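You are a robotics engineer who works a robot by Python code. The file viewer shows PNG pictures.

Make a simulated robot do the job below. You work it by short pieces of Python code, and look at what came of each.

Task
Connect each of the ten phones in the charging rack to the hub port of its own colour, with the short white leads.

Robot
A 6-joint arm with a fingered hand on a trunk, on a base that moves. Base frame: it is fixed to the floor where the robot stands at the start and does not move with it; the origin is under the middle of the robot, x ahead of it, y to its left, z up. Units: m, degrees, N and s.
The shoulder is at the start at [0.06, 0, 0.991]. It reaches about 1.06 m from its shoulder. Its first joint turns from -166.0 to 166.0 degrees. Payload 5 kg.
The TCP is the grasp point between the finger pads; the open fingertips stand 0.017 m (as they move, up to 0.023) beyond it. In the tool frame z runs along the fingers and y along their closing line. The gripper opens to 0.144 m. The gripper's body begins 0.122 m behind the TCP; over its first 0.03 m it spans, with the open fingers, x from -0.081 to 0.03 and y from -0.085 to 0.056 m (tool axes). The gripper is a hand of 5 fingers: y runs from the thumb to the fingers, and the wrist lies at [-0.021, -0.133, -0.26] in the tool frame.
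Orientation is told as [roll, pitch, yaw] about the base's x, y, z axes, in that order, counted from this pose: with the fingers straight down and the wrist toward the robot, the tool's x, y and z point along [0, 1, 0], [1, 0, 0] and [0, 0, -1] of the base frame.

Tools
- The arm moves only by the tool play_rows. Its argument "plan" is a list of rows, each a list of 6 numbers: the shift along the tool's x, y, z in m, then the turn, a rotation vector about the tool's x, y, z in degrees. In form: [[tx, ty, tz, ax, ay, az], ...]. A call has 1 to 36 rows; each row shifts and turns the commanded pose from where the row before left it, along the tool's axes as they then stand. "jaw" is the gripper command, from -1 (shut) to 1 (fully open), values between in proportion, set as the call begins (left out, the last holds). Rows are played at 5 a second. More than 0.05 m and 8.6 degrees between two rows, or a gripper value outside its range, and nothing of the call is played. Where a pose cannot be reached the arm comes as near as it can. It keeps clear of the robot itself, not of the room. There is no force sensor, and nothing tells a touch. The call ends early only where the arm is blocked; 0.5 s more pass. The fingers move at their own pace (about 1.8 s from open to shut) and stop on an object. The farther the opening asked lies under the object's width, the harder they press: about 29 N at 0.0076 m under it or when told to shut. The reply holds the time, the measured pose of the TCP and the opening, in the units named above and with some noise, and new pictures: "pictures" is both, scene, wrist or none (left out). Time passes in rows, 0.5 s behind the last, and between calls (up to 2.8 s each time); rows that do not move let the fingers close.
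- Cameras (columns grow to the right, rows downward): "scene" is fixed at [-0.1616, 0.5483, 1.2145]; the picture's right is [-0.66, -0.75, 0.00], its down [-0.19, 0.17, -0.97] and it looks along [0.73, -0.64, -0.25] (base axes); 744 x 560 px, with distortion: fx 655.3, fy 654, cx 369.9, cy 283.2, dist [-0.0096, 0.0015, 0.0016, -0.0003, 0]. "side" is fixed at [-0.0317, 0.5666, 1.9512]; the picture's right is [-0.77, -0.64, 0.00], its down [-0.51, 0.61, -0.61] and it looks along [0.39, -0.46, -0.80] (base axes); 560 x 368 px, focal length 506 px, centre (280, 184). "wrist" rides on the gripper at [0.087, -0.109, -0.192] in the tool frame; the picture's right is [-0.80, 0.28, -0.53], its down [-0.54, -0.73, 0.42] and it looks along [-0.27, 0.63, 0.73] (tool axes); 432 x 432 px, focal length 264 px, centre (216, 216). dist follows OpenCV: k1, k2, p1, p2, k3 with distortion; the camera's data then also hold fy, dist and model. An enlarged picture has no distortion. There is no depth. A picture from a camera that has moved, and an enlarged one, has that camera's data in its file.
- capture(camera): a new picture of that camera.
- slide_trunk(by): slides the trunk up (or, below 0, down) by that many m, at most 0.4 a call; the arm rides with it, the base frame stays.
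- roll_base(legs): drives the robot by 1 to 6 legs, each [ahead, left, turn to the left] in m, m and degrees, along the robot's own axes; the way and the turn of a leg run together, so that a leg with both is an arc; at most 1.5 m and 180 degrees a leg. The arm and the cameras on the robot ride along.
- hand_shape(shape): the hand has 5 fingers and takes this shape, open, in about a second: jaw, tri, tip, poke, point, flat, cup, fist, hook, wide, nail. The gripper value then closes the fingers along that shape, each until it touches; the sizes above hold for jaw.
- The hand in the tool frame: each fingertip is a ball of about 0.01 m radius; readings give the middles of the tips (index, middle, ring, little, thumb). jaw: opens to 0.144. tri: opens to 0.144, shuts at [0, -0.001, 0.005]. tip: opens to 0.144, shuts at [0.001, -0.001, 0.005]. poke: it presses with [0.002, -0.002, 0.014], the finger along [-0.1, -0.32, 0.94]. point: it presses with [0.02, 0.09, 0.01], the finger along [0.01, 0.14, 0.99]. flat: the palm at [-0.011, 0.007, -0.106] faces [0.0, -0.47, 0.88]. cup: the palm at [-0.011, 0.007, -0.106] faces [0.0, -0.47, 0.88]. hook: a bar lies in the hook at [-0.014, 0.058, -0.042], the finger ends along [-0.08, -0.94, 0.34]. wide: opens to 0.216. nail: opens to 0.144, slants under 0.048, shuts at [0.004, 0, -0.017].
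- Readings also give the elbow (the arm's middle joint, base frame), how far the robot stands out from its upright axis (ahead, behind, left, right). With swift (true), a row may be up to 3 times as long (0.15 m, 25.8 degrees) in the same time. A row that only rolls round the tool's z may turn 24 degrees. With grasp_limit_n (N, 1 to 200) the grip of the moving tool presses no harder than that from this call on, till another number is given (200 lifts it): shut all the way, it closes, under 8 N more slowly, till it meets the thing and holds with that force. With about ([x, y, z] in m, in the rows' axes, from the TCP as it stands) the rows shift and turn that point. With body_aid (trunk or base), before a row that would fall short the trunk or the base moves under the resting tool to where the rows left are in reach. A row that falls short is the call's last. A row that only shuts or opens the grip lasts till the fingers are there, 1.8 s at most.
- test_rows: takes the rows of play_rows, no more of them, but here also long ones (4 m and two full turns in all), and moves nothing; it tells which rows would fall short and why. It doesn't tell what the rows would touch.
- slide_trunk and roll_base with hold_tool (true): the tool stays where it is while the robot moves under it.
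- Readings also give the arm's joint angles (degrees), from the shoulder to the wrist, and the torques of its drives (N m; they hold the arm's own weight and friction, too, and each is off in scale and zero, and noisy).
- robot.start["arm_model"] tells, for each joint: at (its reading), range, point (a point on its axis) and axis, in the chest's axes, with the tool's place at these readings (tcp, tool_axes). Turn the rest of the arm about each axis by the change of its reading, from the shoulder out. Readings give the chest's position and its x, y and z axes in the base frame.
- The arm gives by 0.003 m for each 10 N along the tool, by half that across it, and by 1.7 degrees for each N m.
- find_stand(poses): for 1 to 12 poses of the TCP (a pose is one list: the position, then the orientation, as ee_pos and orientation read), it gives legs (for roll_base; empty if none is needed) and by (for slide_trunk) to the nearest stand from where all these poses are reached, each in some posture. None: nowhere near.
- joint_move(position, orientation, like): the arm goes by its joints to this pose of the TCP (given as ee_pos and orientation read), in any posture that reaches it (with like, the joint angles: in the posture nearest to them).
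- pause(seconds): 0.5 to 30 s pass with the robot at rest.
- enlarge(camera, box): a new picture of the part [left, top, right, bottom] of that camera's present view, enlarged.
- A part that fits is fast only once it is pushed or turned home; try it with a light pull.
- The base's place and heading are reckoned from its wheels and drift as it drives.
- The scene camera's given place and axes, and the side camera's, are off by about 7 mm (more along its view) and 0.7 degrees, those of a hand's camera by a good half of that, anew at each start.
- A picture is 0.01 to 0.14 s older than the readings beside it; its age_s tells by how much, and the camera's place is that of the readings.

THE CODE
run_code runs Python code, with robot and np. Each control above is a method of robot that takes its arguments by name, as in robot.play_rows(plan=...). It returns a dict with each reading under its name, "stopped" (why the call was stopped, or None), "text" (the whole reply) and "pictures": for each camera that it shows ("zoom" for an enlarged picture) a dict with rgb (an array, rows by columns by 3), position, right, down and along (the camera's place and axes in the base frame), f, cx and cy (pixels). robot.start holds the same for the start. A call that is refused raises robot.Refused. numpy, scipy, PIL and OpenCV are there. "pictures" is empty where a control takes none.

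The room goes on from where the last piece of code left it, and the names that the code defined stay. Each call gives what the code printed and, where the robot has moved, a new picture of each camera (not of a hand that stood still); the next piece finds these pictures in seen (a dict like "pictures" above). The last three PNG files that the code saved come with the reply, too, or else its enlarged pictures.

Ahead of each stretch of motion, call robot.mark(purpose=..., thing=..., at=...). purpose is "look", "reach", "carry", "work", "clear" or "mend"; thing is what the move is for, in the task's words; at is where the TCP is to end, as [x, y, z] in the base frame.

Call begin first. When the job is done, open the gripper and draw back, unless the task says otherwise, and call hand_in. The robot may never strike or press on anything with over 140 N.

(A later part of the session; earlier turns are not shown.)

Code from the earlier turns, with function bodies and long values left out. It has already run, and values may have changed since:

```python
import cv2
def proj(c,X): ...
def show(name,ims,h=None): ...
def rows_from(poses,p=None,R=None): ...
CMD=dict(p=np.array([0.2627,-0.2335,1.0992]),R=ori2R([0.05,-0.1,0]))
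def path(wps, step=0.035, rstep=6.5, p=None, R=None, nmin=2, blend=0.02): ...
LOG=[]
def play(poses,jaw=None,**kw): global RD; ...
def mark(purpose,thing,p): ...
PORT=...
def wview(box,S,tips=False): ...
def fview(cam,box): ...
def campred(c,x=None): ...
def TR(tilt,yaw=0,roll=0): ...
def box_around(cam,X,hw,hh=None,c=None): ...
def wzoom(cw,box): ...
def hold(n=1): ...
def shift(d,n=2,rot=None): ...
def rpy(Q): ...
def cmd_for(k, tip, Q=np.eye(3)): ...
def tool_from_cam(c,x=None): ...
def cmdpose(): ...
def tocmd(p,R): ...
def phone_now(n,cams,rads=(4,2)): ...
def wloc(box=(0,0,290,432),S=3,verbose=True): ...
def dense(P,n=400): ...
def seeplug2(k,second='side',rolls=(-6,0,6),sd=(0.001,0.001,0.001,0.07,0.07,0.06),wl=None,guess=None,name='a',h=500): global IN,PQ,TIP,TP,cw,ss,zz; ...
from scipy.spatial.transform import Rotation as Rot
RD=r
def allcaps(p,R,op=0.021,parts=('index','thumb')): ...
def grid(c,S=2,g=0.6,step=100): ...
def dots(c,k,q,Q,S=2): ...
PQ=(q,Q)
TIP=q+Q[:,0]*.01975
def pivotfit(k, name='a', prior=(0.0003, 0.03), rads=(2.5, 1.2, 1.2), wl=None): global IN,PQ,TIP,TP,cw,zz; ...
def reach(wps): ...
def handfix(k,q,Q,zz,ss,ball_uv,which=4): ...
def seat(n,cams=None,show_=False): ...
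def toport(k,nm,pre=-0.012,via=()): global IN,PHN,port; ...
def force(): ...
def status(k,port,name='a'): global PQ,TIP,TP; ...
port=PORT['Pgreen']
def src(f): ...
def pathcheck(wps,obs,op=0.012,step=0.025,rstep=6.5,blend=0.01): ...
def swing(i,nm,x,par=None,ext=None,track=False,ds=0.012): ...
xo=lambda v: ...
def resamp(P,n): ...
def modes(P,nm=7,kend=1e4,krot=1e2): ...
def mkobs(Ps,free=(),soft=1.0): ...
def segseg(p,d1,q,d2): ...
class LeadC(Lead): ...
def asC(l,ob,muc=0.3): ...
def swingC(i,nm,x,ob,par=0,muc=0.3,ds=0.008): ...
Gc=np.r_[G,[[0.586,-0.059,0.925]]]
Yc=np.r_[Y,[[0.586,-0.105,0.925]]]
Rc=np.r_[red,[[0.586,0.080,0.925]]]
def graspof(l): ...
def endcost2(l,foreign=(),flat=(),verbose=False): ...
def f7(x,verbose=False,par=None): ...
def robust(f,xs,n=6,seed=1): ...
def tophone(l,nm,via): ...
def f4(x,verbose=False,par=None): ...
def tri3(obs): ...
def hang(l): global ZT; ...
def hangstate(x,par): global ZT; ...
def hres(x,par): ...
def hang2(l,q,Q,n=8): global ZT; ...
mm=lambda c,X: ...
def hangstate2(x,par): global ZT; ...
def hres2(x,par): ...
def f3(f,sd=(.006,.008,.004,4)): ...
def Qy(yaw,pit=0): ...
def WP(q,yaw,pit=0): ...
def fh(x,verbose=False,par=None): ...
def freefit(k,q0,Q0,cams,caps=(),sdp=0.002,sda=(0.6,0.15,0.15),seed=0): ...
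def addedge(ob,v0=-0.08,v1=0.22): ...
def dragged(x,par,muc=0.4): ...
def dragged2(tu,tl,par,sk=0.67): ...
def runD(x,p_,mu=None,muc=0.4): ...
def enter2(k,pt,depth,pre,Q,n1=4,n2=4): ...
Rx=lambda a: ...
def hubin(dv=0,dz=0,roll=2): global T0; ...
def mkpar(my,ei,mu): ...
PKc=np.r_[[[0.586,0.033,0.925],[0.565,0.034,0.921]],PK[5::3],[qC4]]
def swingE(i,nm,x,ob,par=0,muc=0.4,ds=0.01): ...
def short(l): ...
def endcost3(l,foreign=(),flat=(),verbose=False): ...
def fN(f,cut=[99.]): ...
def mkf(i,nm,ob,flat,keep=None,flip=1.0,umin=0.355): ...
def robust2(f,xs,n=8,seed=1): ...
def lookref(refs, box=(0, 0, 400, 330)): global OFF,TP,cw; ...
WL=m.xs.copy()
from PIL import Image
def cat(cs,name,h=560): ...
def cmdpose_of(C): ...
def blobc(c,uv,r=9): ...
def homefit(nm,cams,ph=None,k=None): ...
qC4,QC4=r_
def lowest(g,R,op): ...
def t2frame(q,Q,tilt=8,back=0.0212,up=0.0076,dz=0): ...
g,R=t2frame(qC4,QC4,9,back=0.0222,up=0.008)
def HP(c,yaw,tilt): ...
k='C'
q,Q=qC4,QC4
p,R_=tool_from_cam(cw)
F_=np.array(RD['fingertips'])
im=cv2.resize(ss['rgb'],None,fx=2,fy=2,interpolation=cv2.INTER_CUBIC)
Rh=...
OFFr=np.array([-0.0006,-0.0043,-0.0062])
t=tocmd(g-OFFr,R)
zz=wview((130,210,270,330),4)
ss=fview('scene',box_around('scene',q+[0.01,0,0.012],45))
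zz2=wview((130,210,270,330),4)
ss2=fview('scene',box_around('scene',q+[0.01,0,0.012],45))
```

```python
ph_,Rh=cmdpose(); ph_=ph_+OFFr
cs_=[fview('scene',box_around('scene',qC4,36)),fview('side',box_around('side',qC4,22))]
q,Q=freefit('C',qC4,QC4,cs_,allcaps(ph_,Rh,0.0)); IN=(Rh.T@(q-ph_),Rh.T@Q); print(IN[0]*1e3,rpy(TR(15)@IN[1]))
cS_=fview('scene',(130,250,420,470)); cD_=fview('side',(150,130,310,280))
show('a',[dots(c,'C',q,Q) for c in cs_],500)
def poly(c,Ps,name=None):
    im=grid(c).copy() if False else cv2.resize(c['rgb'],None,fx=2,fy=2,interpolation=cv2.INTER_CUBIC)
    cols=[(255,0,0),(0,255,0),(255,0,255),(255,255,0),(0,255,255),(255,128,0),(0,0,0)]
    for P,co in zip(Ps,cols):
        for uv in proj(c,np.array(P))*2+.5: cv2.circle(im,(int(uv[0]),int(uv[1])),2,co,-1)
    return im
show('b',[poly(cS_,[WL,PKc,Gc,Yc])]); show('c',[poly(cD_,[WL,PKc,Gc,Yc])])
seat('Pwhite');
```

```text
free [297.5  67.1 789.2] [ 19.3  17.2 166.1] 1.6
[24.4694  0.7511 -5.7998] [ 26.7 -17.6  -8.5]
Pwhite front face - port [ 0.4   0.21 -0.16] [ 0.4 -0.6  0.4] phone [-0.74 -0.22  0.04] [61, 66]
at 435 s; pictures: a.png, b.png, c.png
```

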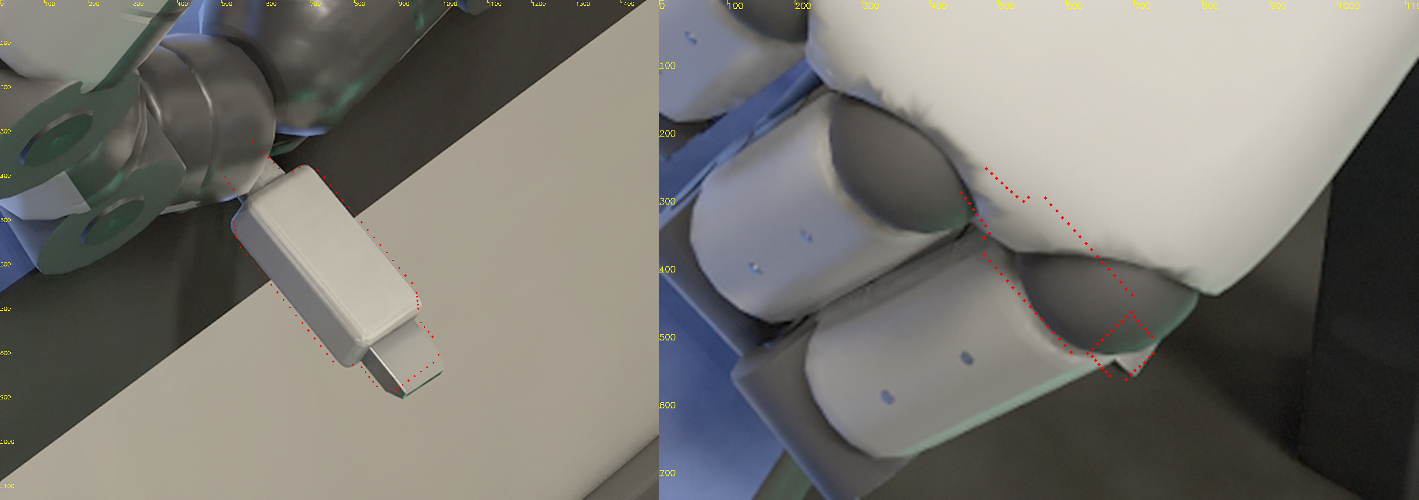

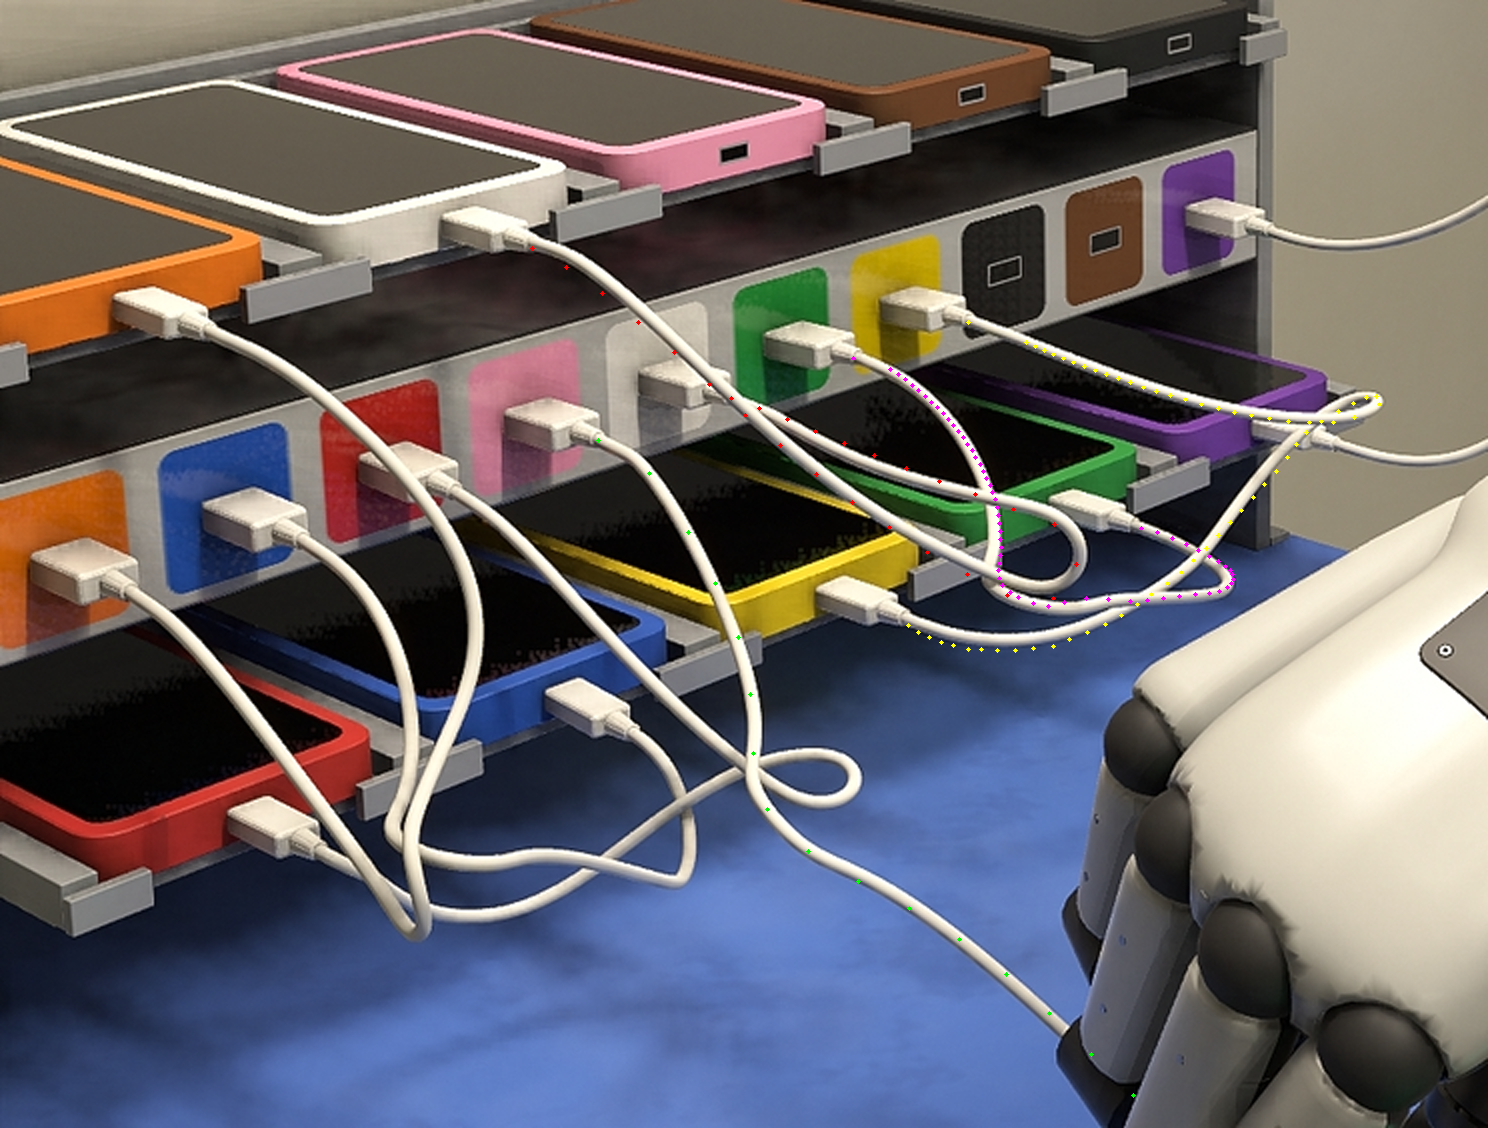

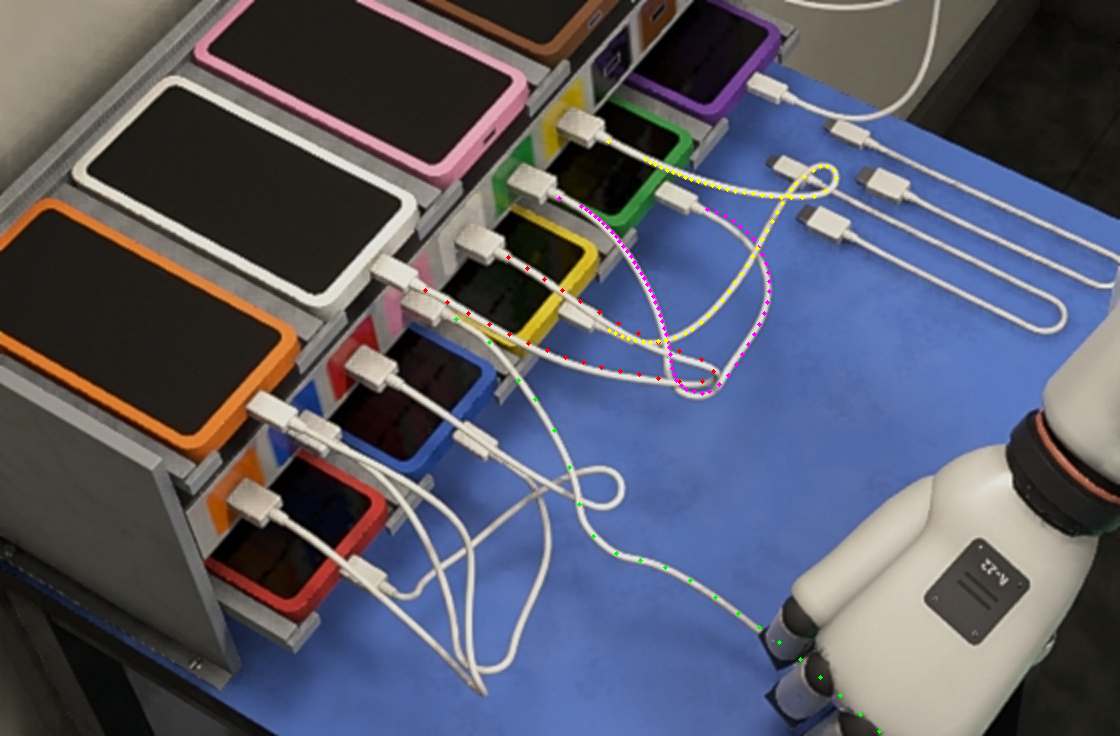

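```python
c_=wview((140,190,290,340),3); cw=dict(c_); l_=campred(c_); pr_,Rr_=tool_from_cam(l_); cw.update(p=l_['p']+(ph_-pr_),R=l_['R'])
zz=wzoom(cw,box_around('wrist',qC4,40))
q,Q=freefit('C',qC4,QC4,[cs_[0],zz],allcaps(ph_,Rh,0.0),sdp=0.001,sda=(0.15,0.08,0.08)); IN=(Rh.T@(q-ph_),Rh.T@Q); print(IN[0]*1e3,rpy(TR(15)@IN[1]))
show('a',[dots(c,'C',q,Q) for c in (cs_[0],zz)],500)
OFF=np.array([-0.002,-0.003,-0.0055])
wps=[WP(np.array(a[:3]),a[3],a[4]) for a in [(0.305,0.066,0.818,172,-24),(0.345,0.055,0.885,135,-10),(0.405,0.02,0.955,82,0),(0.525,-0.049,0.994,30,0)]]
pp=pathcheck(wps,{'white':dense(WL),'gr':dense(Gc),'ye':dense(Yc),'red':dense(Rc)},op=0.0,step=0.024,rstep=8,blend=0.015)
print(len(pp), robot.test_rows(plan=rows_from(pp))['text'][:200])
pe=PORT['Ppink']; print(reach(wps+[WP(pe-[0.03,0,0],0),WP(pe-[0.011,0,0]+[0.014,0,0],0)]))
```

```text
free [298.1  65.8 787.7] [ -4.3  29.6 176.6] 23.7
[24.2389 -0.5938 -4.2283] [-3.2 -6.   2.2]
[321  62 801] 172 white lit 119 | gr lit 112 | ye lit 176 | red lit 106 rack 188.4 cam [162 -31 956]
[325  60 813] 170 white lit 110 | gr lit 103 | ye lit 170 | red lit 98 rack 180.8 cam [170 -20 978]
[330  57 824] 165 white lit 100 | gr lit 93 | ye lit 163 | red lit 88 rack 174.4 cam [175 -10 996]
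[336  53 835] 159 white lit 87 | gr lit 81 | ye lit 153 | red lit 79 rack 168.2 cam [ 180   -1 1011]
[342  48 846] 152 white lit 72 | gr lit 68 | ye lit 142 | red lit 72 rack 161.3 cam [ 188    9 1028]
[348  43 859] 144 white lit 58 | gr lit 56 | ye lit 132 | red lit 69 rack 156.7 cam [ 199   20 1046]
[355  38 872] 136 white lit 47 | gr lit 49 | ye lit 124 | red rin 71 rack 154.3 cam [ 213   30 1066]
[362  32 884] 128 white lit 44 | gr lit 50 | ye lit 120 | red rin 71 rack 150.4 cam [ 226   40 1083]
[369  25 896] 118 white rin 48 | gr rin 53 | ye lit 120 | red mid 74 rack 148.5 cam [ 237   48 1096]
[376  18 907] 109 white rin 50 | gr rin 58 | ye lit 114 | red ind 78 rack 147.1 cam [ 251   56 1110]
[383  10 919] 100 white mid 52 | gr mid 62 | ye lit 109 | red ind 79 rack 147.6 cam [ 268   62 1124]
[390   3 931] 90 white ind 54 | gr ind 62 | ye lit 108 | red ind 85 rack 141.0 cam [ 286   66 1139]
[397  -4 942] 81 white ind 54 | gr ind 65 | ye lit 110 | red ind 92 rack 135.0 cam [ 307   68 1153]
[412 -13 950] 72 white ind 54 | gr ind 64 | ye rin 108 | red ind 95 rack 125.5 cam [ 334   71 1162]
[429 -23 956] 63 white ind 52 | gr ind 65 | ye rin 104 | red ind 97 rack 111.8 cam [ 365   72 1168]
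[445 -31 962] 55 white ind 54 | gr ind 70 | ye ind 98 | red ind 102 rack 101.6 cam [ 395   71 1174]
[460 -40 968] 48 white thu 60 | gr ind 74 | ye ind 92 | red thu 106 rack 94.1 cam [ 423   69 1180]
[473 -47 973] 41 white thu 64 | gr ind 75 | ye ind 87 | red thu 111 rack 88.6 cam [ 449   65 1185]
[484 -53 977] 36 white thu 69 | gr ind 77 | ye ind 85 | red thu 116 rack 84.6 cam [ 472   60 1189]
[493 -58 980] 31 white thu 74 | gr ind 78 | ye ind 83 | red thu 120 rack 81.4 cam [ 491   56 1193]
[500 -62 983] 27 white thu 77 | gr ind 80 | ye ind 82 | red thu 123 rack 78.3 cam [ 505   52 1195]
21 every row is in reach
fingertips at the last pose, as now bent (base frame): [[0.511, 0.006, 1.004], [0.483, -0.001, 1.057], [0.461, -0.012, 1.065], [0.447, -0.022, 1.071], [0.498, 0.019, 1.008]]
ok
at 435 s; pictures: scene, wrist, side, a.png
```

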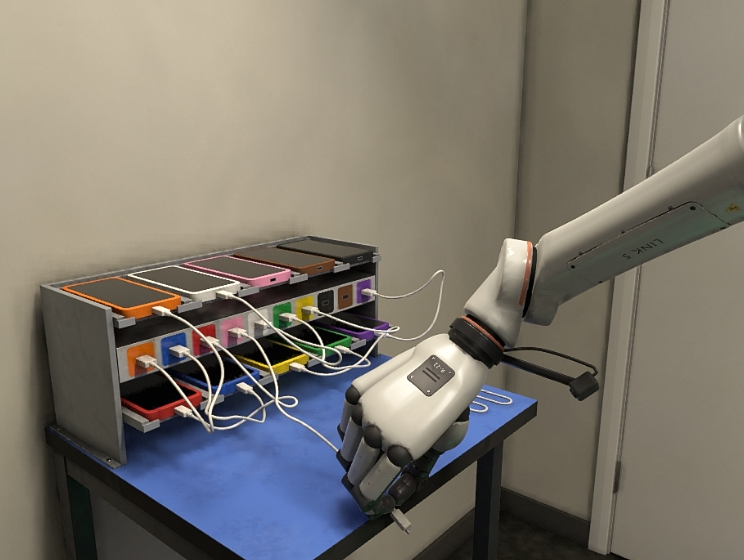

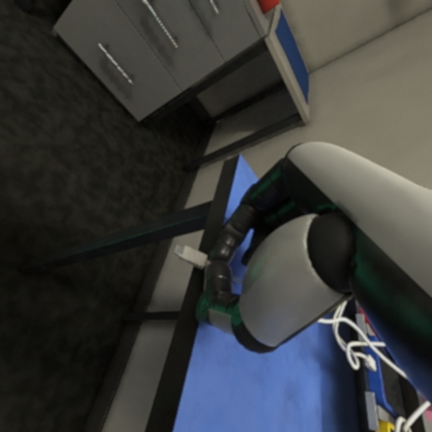

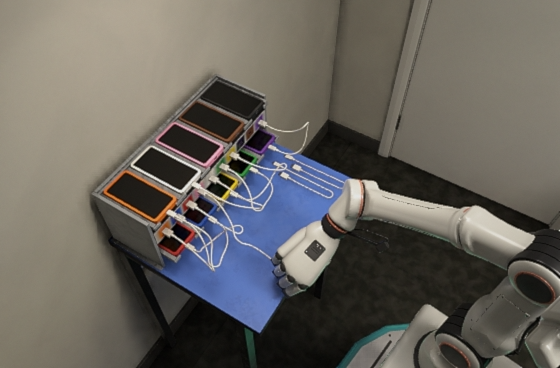

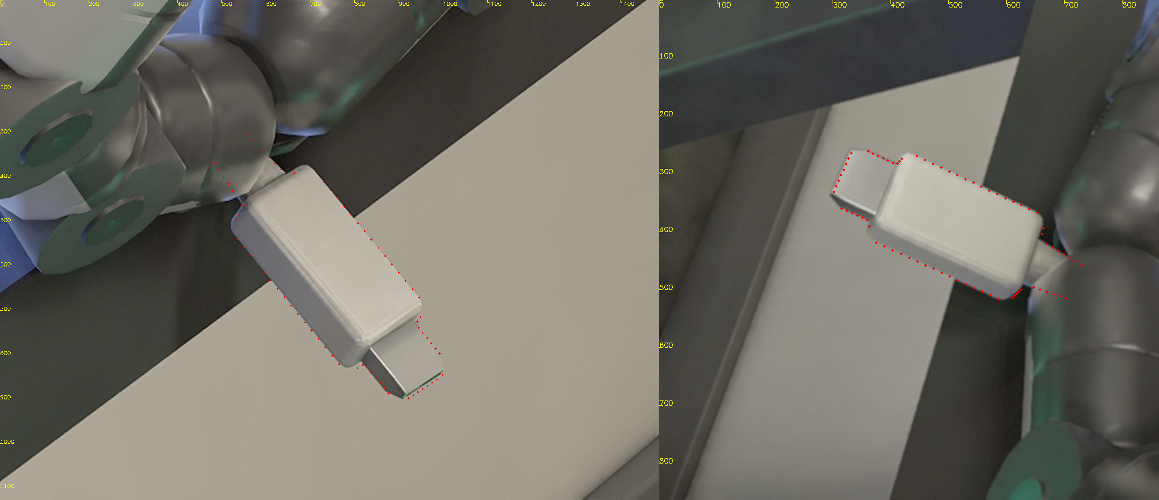

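```python
mark('carry','pink lead to the pink phone',tocmd(*wps[-1])[0])
play(pp,swift=True)
seeplug2(k,'scene',wl=wloc((0,0,380,330)),sd=(0.001,0.001,0.0015,0.12,0.1,0.08))
```

```text
t 440.6 stop None cmd [506.5 -57.  991.6] open 0.0001 tips [  5.2   8.3 -14.5   2.9 -10.7 -18.2] tq [0.74, -21.8, 0.38, -19.18, -1.99, -1.45, -0.03] chz 0.8717
loc inliers 188 d [-1.7 -0.5 -0.1]
   [523.68 -48.15 995.66] [ 4.9 -4.1 28.2] 54.4 -0.25
   [523.63 -48.18 995.65] [ 4.4 -4.4 28.6] 54.3 -0.34
   [523.6  -48.12 995.68] [ 4.6 -4.3 28.4] 53.7 -0.37
  ref [523.7  -48.23 995.6 ] [ 5.2 -4.3 28.5] du -0.29 n [69, 71] med 0.13 sd [0.05 0.03 0.02 0.18 0.1  0.13]
in hand [25.34 -0.1  -4.87] [ 2.4 -9.9  0.4] tip [538.95 -39.96 996.91] tool-cmd [-4.27 -2.38 -4.86]
balls in plug frame [-21.   -7.9   8.2] [-23.4  11.2  10.8]
at 441 s; pictures: scene, wrist, side, a.png
```

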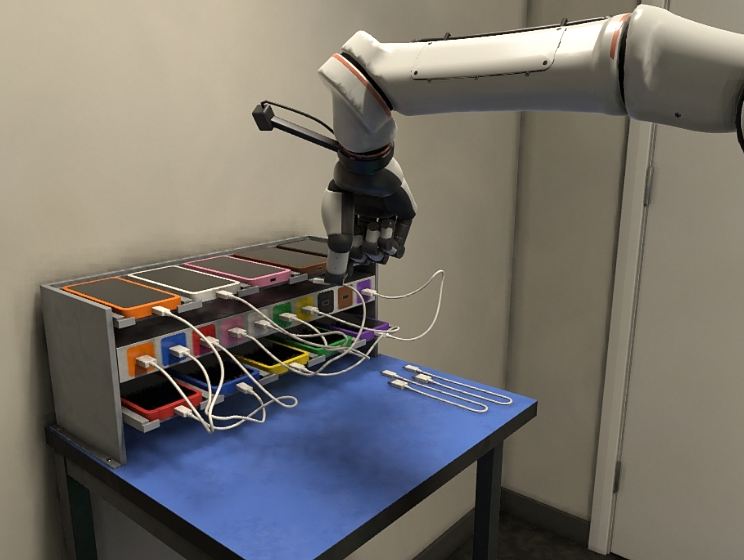

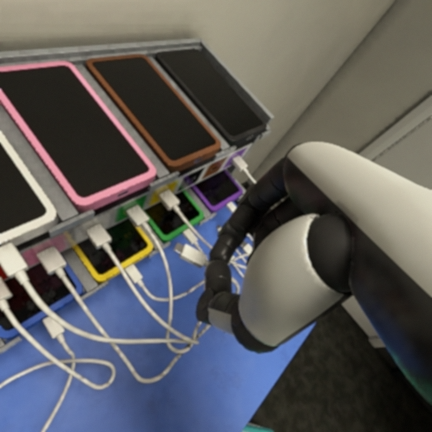

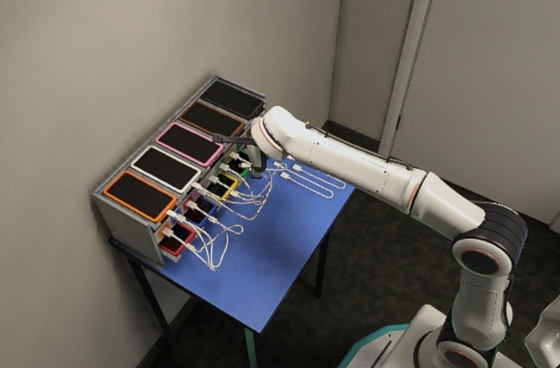

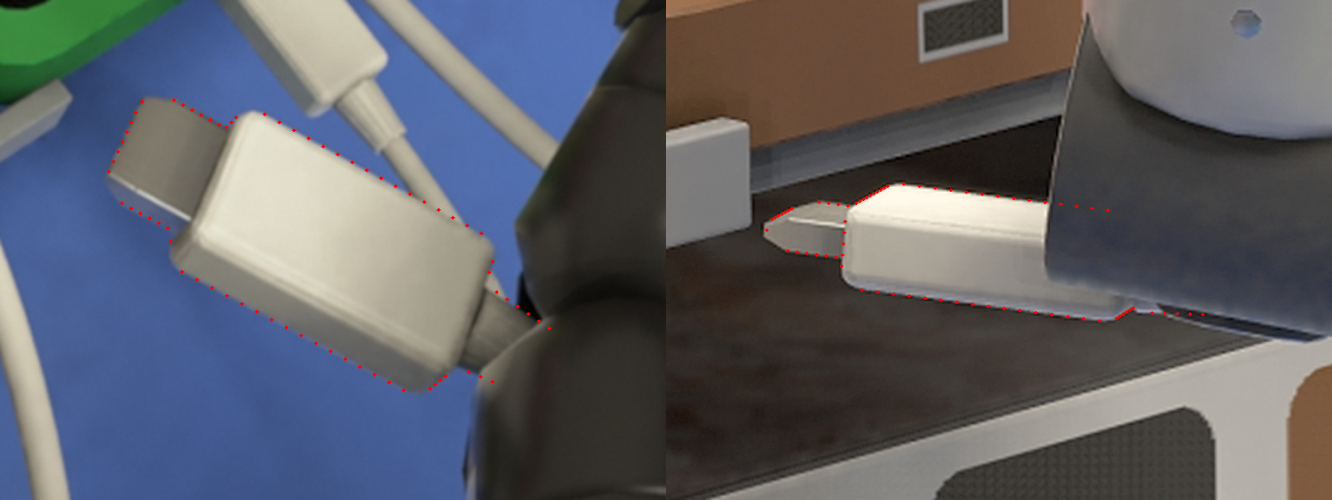

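```python
pe=PORT['Ppink']
t=robot.test_rows(plan=rows_from([cmd_for(k,pe+[d,0,0]) for d in (-0.012,0.004,0.02)]))['text'][:200]; print(t)
if t.startswith('every'):
    mark('carry','pink lead to the pink phone',cmd_for(k,pe+[-0.012,0,0])[0])
    toport(k,'Ppink',-0.012)
    ss=fview('scene',box_around('scene',port+[-0.012,0,0],40)); sd_=fview('side',box_around('side',port+[-0.012,0,0],22))
    show('b',[dots(ss,k,*PQ),dots(sd_,k,*PQ)],500)
```

```text
every row is in reach
fingertips at the last pose, as now bent (base frame): [[0.587, 0.039, 0.998], [0.563, 0.051, 1.061], [0.539, 0.051, 1.068], [0.521, 0.051, 1.074], [0.583, 0.058, 1.0]]
t 442.8 stop None cmd [557.9 -33.5 983.6] open 0.0001 tips [  5.2   8.3 -14.5   2.9 -10.7 -18.2] tq [0.88, -29.34, 0.4, -17.51, -2.52, -1.43, 0.0] chz 0.8711
loc inliers 101 d [-1.9 -0.3  0.9]
slide 0.24 side -0.07 pivot -0.2 roll 3.0 n 59 med 0.19 n dir [-0.   -0.86  0.52] tip [596.09 -34.83 987.62] [ 3.6 -0.5  0.3] tool-cmd [-4.21 -1.73 -3.47]
phone (wrist) [0.02 0.06 0.04]
tip-port [-11.69   1.04   1.6 ] in hand [25.57 -0.21 -4.8 ] [ 5.4 -9.9  0.6] [-16.8, 28.9, 0.0, 56.3, -78.6, 117.1, 58.4]
at 443 s; pictures: scene, wrist, side, a.png, b.png
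```

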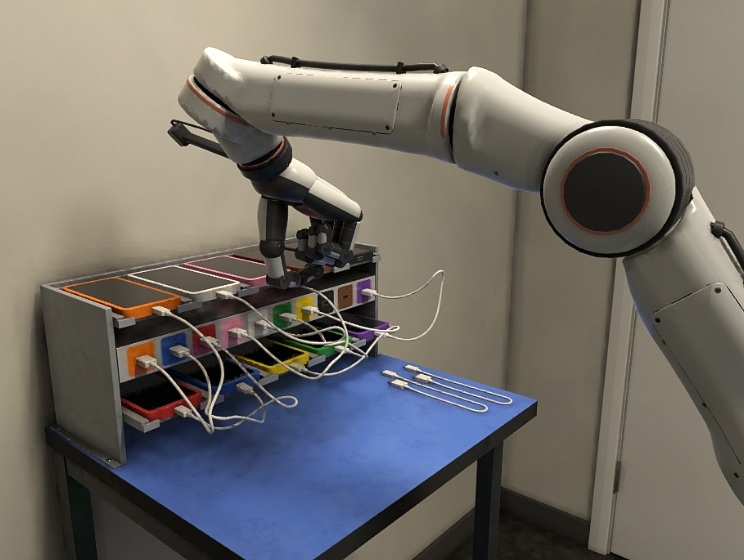

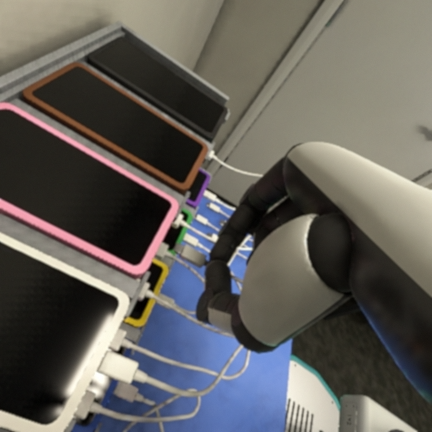

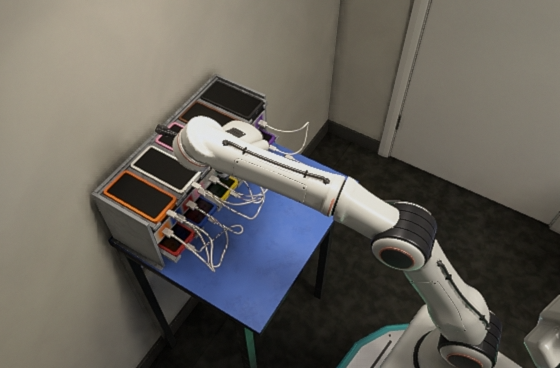

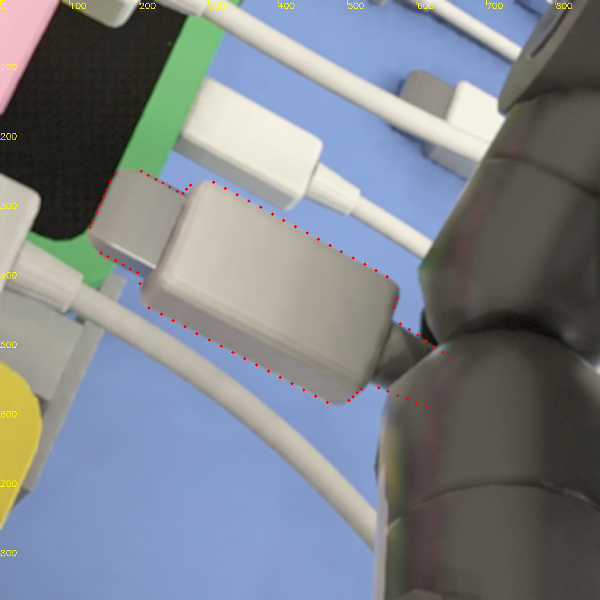

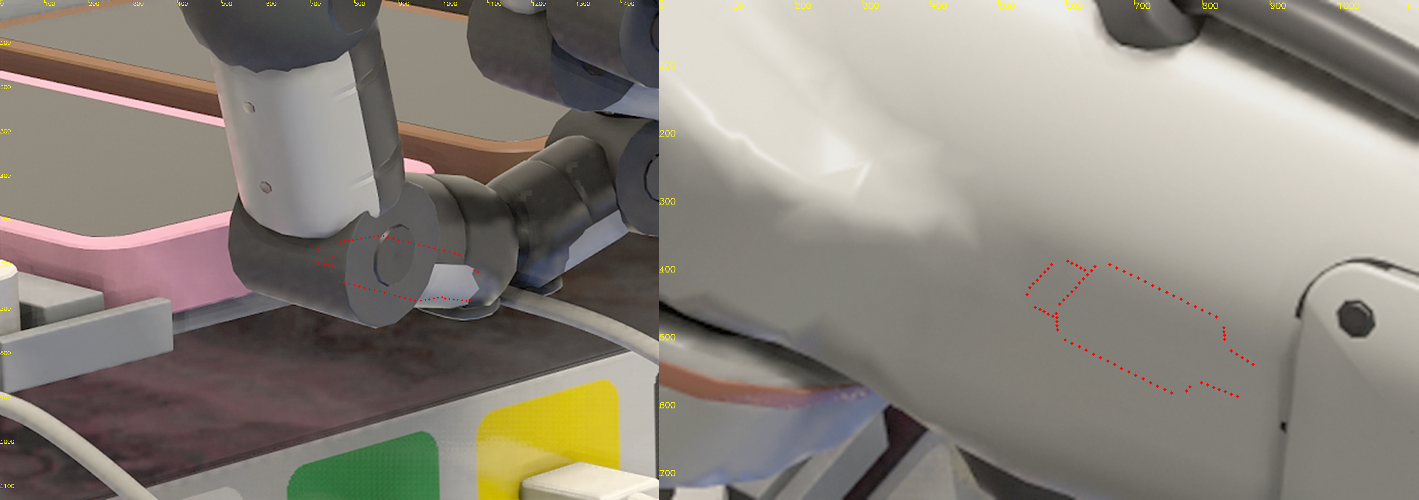

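```python
mark('work','pink lead into the pink phone',cmd_for(k,port+[0.004,0,0],Rx(3))[0])
T0=np.array(RD['joint torques'])
play(enter2(k,port+[0,0,0.0002],0.004,-0.002,Rx(3)))
status(k,port)
ph=phone_now('Ppink',[wzoom(cw,box_around('wrist',port+[0.02,0,0],80))]); print('phone (wrist)',np.round(ph*[1e3,1e3,57.3],2))
```

```text
t 444.9 stop None cmd [573.6 -34.4 982.6] open 0.0001 tips [  5.2   8.3 -14.5   2.9 -10.7 -18.2] tq [0.63, -30.68, 0.18, -17.39, -2.59, -1.91, 0.17] chz 0.8711
loc inliers 74 d [-1.3 -1.7  3.3]
slide 0.17 side -0.05 pivot 0.2 roll 4.4 n 39 med 0.24 n dir [-0.   -0.85  0.52] tip [611.7  -36.19 987.51] [ 7.8  0.4 -0.5] tool-cmd [-4.58 -1.74 -1.8 ]
tip-port [ 3.92 -0.32  1.49] F 2.6
phone (wrist) [ 0.7   0.07 -0.09]
at 445 s; pictures: scene, wrist, side, a.png
```

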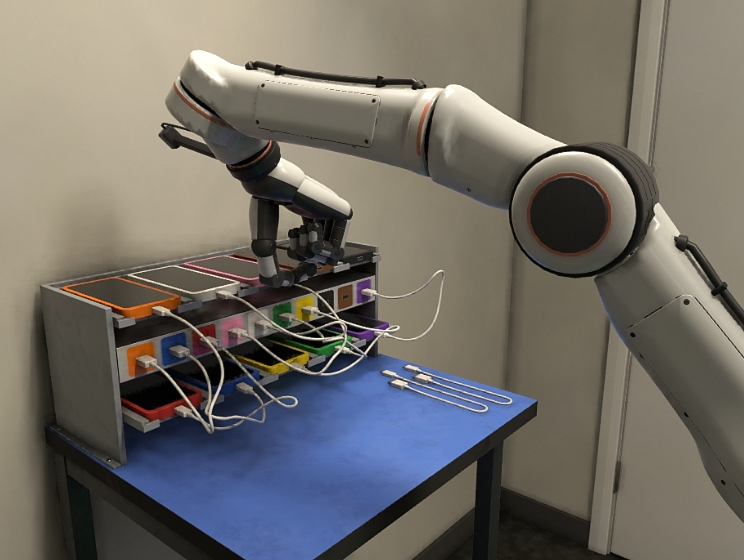

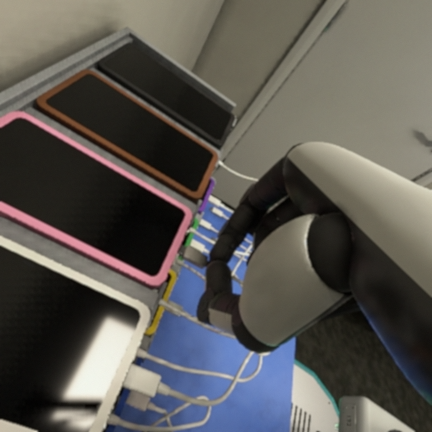

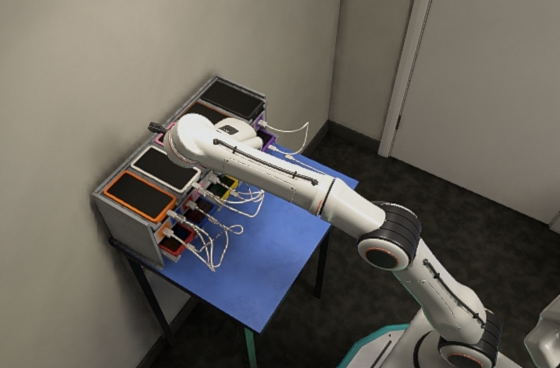

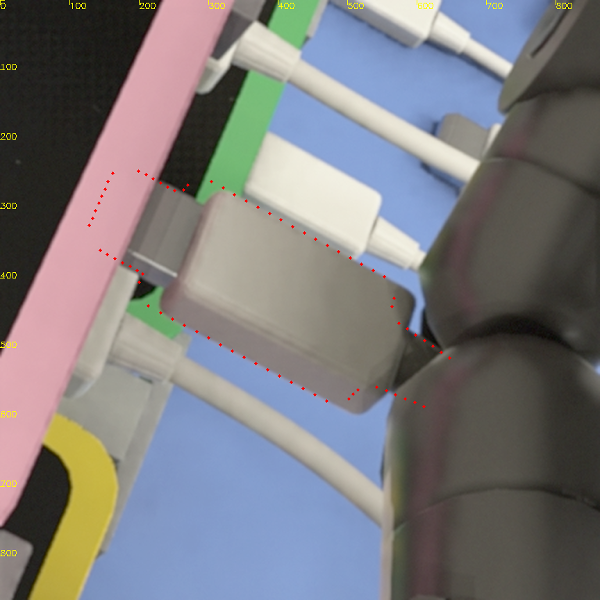

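```python
IN0=IN
IN=(IN0[0]-IN0[1][:,0]*0.002,IN0[1])
IN=pivotfit(k,rads=(5,2,1.2)); print('tip-port',np.round((TIP-port)*1e3,2)); print(np.array(RD['ee_pos'])-CMD['p'], np.array(LOG[-2][1]['ee_pos'])-LOG[-2][0]['p'])
for box in [(0,0,380,330),(0,100,260,432)]:
    c=wloc(box); p,R=tool_from_cam(c); print(box,np.round((p-cmdpose()[0])*1e3,2))
```

```text
loc inliers 71 d [-1.3 -1.7  3.3]
slide 0.08 side -0.08 pivot 0.3 roll 4.9 n 40 med 0.2 n dir [-0.   -0.85  0.52] tip [609.6  -36.22 987.54] [ 8.3  0.4 -0.6] tool-cmd [-4.58 -1.75 -1.81]
tip-port [ 1.83 -0.35  1.52]
[-0.003  -0.0037 -0.0042] [-0.0033 -0.0027 -0.0058]
loc inliers 71 d [-1.3 -1.7  3.2]
(0, 0, 380, 330) [-4.58 -1.75 -1.84]
loc inliers 74 d [-1.3 -1.7  3.3]
(0, 100, 260, 432) [-4.6  -1.76 -1.82]
at 445 s; pictures: a.png
```

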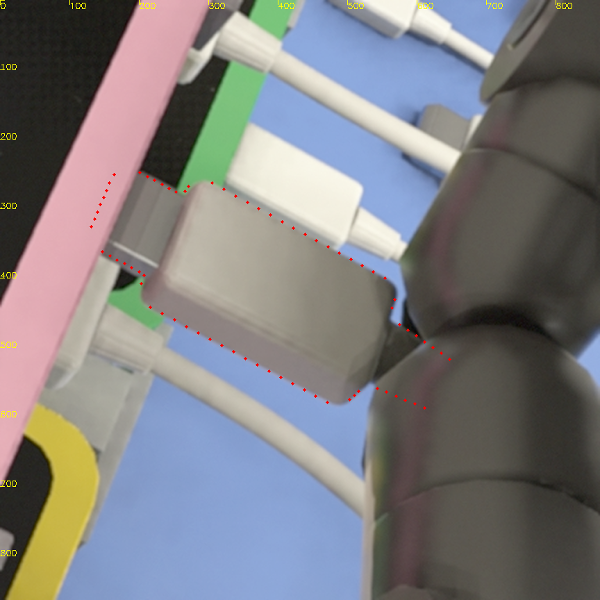

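```python
play(shift([0.0038,0.0002,-0.0014],3))
IN=pivotfit(k,rads=(8,4,2,1.2),prior=(0.0003,0.005)); print('tip-port',np.round((TIP-port)*1e3,2),force(),np.array(RD['ee_pos'])-CMD['p'])
ph=phone_now('Ppink',[wzoom(cw,box_around('wrist',port+[0.02,0,0],80))]); print('phone (wrist)',np.round(ph*[1e3,1e3,57.3],2))
```

```text
t 445.8 stop None cmd [577.4 -34.1 981.2] open 0.0001 tips [  5.2   8.3 -14.5   2.7 -11.1 -17.7] tq [1.19, -30.32, 0.03, -18.4, -2.71, -2.83, 0.39] chz 0.8699
loc inliers 67 d [-1.3 -1.3  5.4]
slide -0.73 side 0.27 pivot -0.7 roll 0.0 n 45 med 0.27 n dir [-0.01 -0.85  0.52] tip [611.32 -35.56 987.01] [ 8.5  0.7 -0.1] tool-cmd [-5.94 -1.39 -0.87]
tip-port [3.54 0.31 0.99] 8.4 [-0.0035 -0.0037 -0.0031]
phone (wrist) [ 0.74  0.07 -0.08]
at 446 s; pictures: scene, wrist, side, a.png
```

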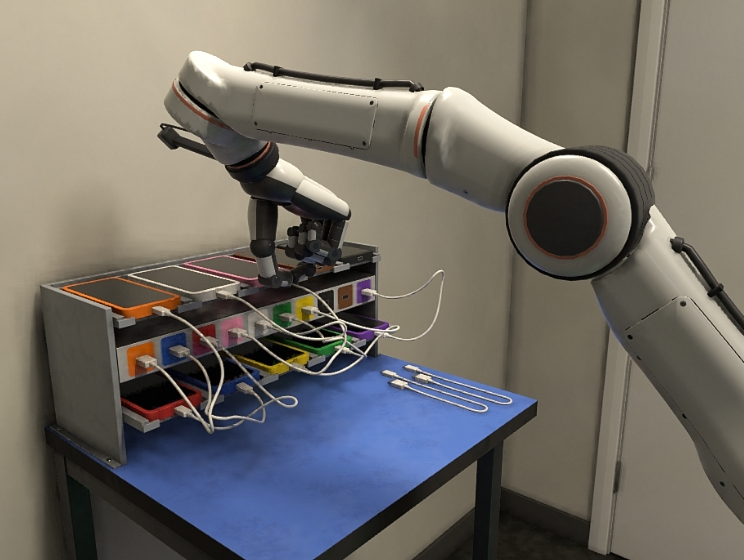

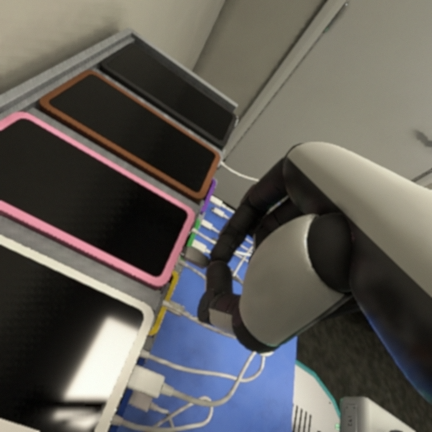

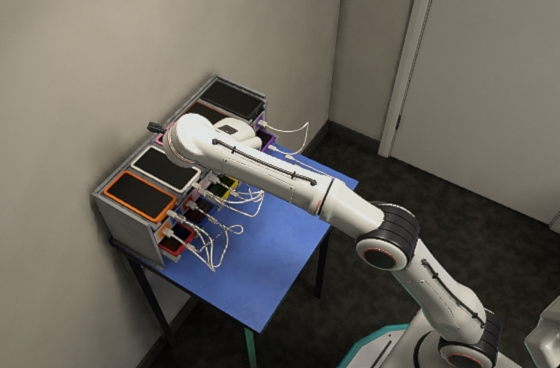

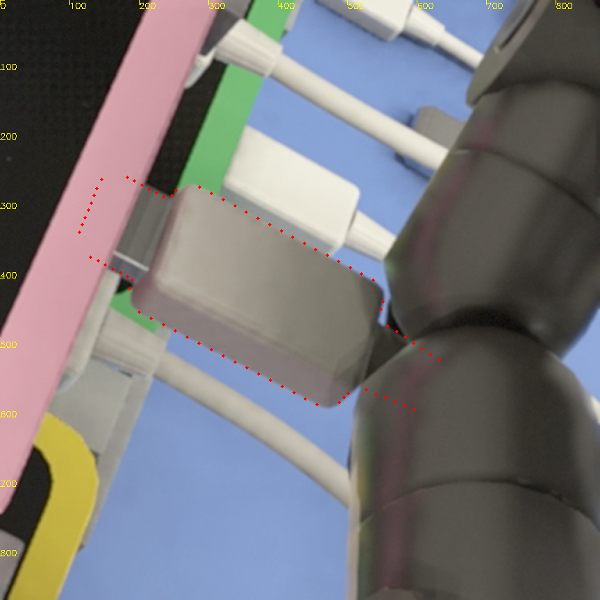

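```python
play(shift([0.0075,0,-0.0012],4)); cw=wloc(); TP=tool_from_cam(cw); print('tool-cmd',np.round((TP[0]-cmdpose()[0])*1e3,2),force())
ph=phone_now('Ppink',[wzoom(cw,box_around('wrist',port+[0.02,0,0],80))]); print('phone (wrist)',np.round(ph*[1e3,1e3,57.3],2))
show('a',homefit('Ppink',[wzoom(cw,box_around('wrist',port-[0.008,0,0],28))],ph),600)
```

```text
t 446.9 stop None cmd [584.9 -34.1 980. ] open 0.0001 tips [  5.2   8.3 -14.5   2.1  -9.4 -17.5] tq [0.11, -27.07, 0.05, -18.62, -2.65, -4.32, 0.73] chz 0.8711
loc inliers 57 d [-1.2 -1.   2.8]
tool-cmd [-8.61 -1.95  0.05] 16.8
phone (wrist) [ 0.12 -0.08  0.11]
Ppink front face - port [0.17 0.04 0.15] [10.9  0.2  2.4] [35]
at 447 s; pictures: scene, wrist, side, a.png
```

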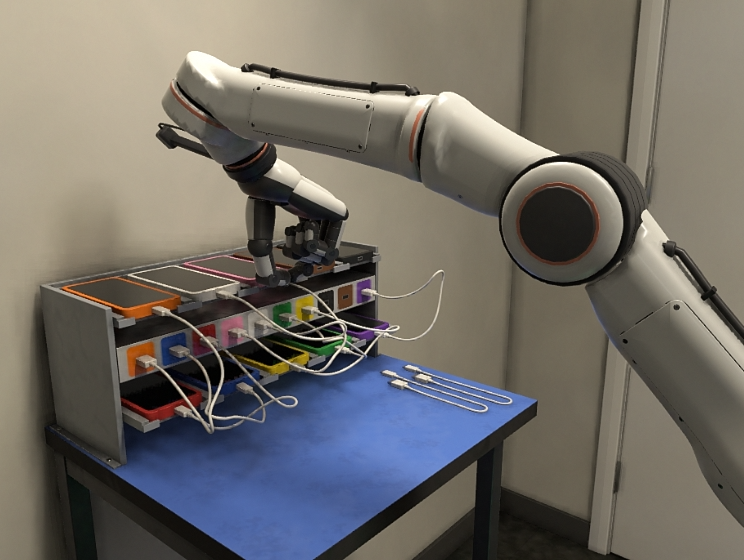

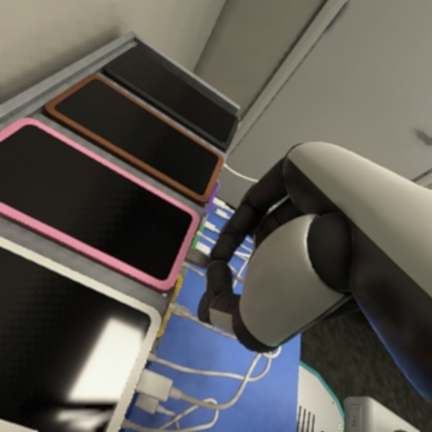

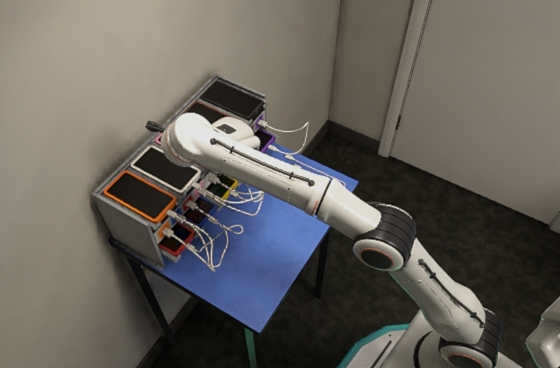

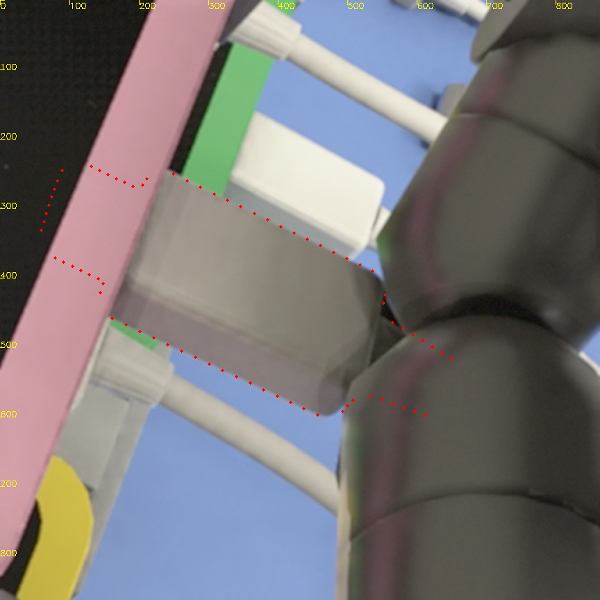

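```python
play(shift([0.0015,0,-0.0003],2)); cw=wloc(); TP=tool_from_cam(cw); print('tool-cmd',np.round((TP[0]-cmdpose()[0])*1e3,2),force())
ph=phone_now('Ppink',[wzoom(cw,box_around('wrist',port+[0.02,0,0],80))]); print('phone (wrist)',np.round(ph*[1e3,1e3,57.3],2))
ia=homefit('Ppink',[wzoom(cw,box_around('wrist',port-[0.008,0,0],28))],ph)
print(np.round(phone_now('Ppink',[fview('scene',box_around('scene',PORT['Ppink']+[0.03,0,0],60))])*[1e3,1e3,57.3],2))
play(shift([-0.0105,0,0.0025],3)); cw=wloc(); TP=tool_from_cam(cw); print('tool-cmd',np.round((TP[0]-cmdpose()[0])*1e3,2),force())
ph=phone_now('Ppink',[wzoom(cw,box_around('wrist',port+[0.02,0,0],80))]); print('phone (wrist)',np.round(ph*[1e3,1e3,57.3],2))
print(np.round(phone_now('Ppink',[fview('scene',box_around('scene',PORT['Ppink']+[0.03,0,0],60))])*[1e3,1e3,57.3],2))
show('a',ia+homefit('Ppink',[wzoom(cw,box_around('wrist',port-[0.008,0,0],28))],ph),600)
```

```text
t 447.4 stop None cmd [586.5 -34.1 979.7] open 0.0001 tips [  5.3   8.3 -15.4   2.1  -9.4 -17.5] tq [-0.39, -27.07, -0.37, -18.98, -2.49, -4.91, 0.83] chz 0.8711
loc inliers 59 d [-1.2 -1.   2.4]
tool-cmd [-9.79 -2.27  0.46] 20.3
phone (wrist) [ 0.07 -0.07  0.13]
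Ppink front face - port [-1.4   0.03  0.35] [12.2 -0.8  3.7] [31]
[ 0.48 -0.15  0.39]
t 448.6 stop None cmd [575.9 -34.2 982.2] open 0.0001 tips [  5.    7.6 -15.    3.1 -11.2 -18. ] tq [1.37, -31.7, 0.14, -16.39, -2.65, -1.07, 0.0] chz 0.8716
loc inliers 67 d [ 0.7 -0.3  4.9]
tool-cmd [-2.73 -0.11 -1.48] -2.5
phone (wrist) [-0.04  0.08 -0.11]
[-0.79 -0.66  0.34]
Ppink front face - port [0.09 0.32 0.43] [ 6.6 -2.9  0.8] [40]
at 449 s; pictures: scene, wrist, side, a.png
```

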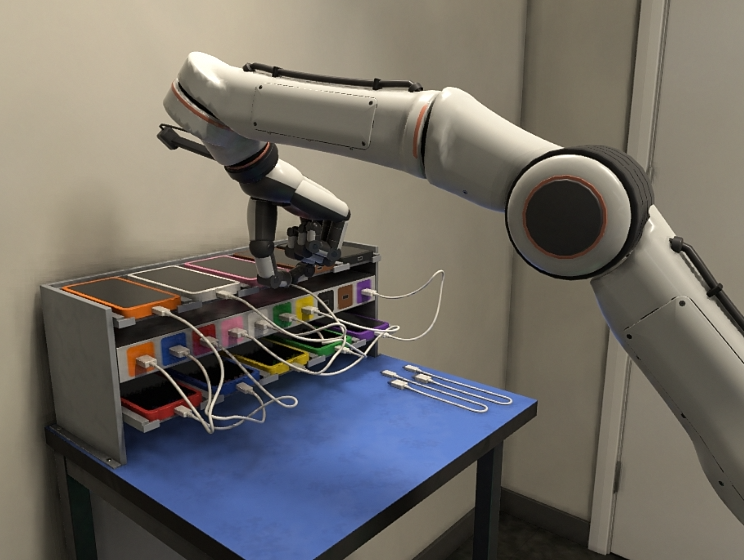

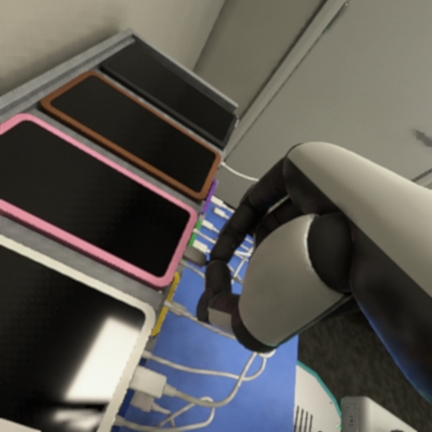

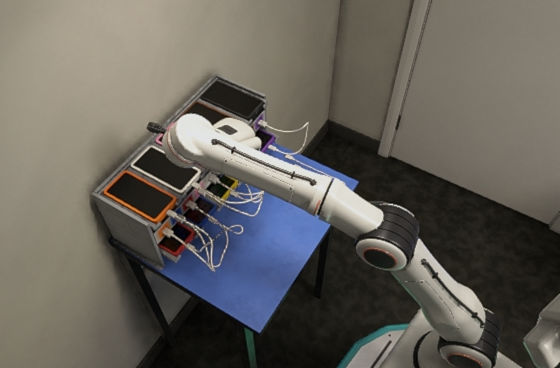

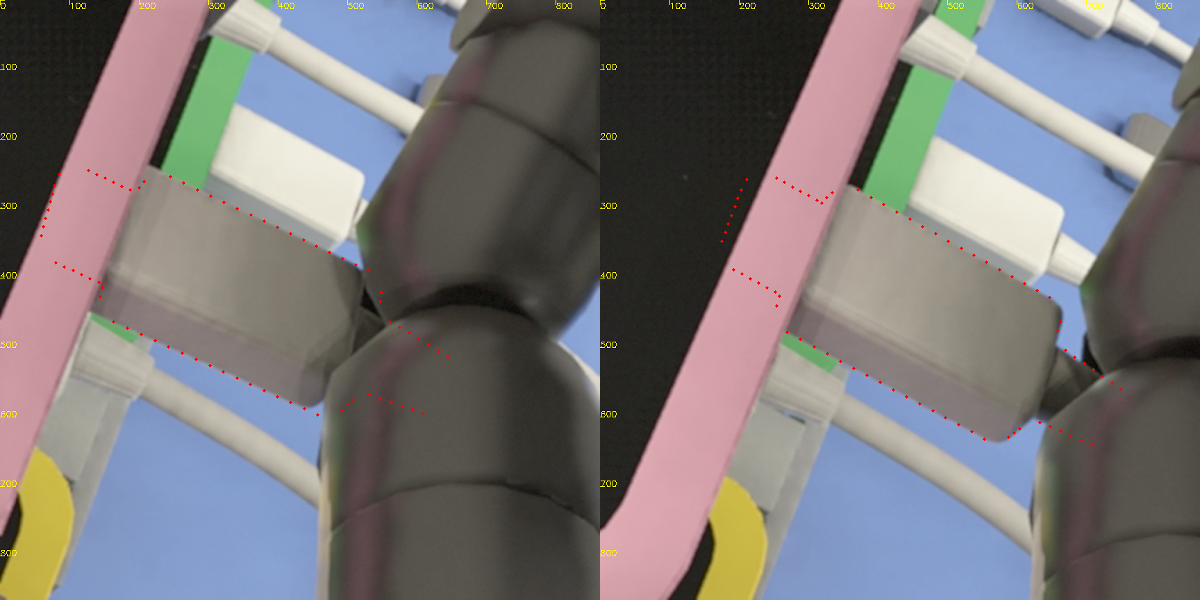

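```python
cS_=fview('scene',(260,250,530,430)); cD_=fview('side',(215,100,365,220))
show('b',[grid(cS_)],1000); show('c',[grid(cD_)],736)
```

```text
at 449 s; pictures: b.png, c.png
```

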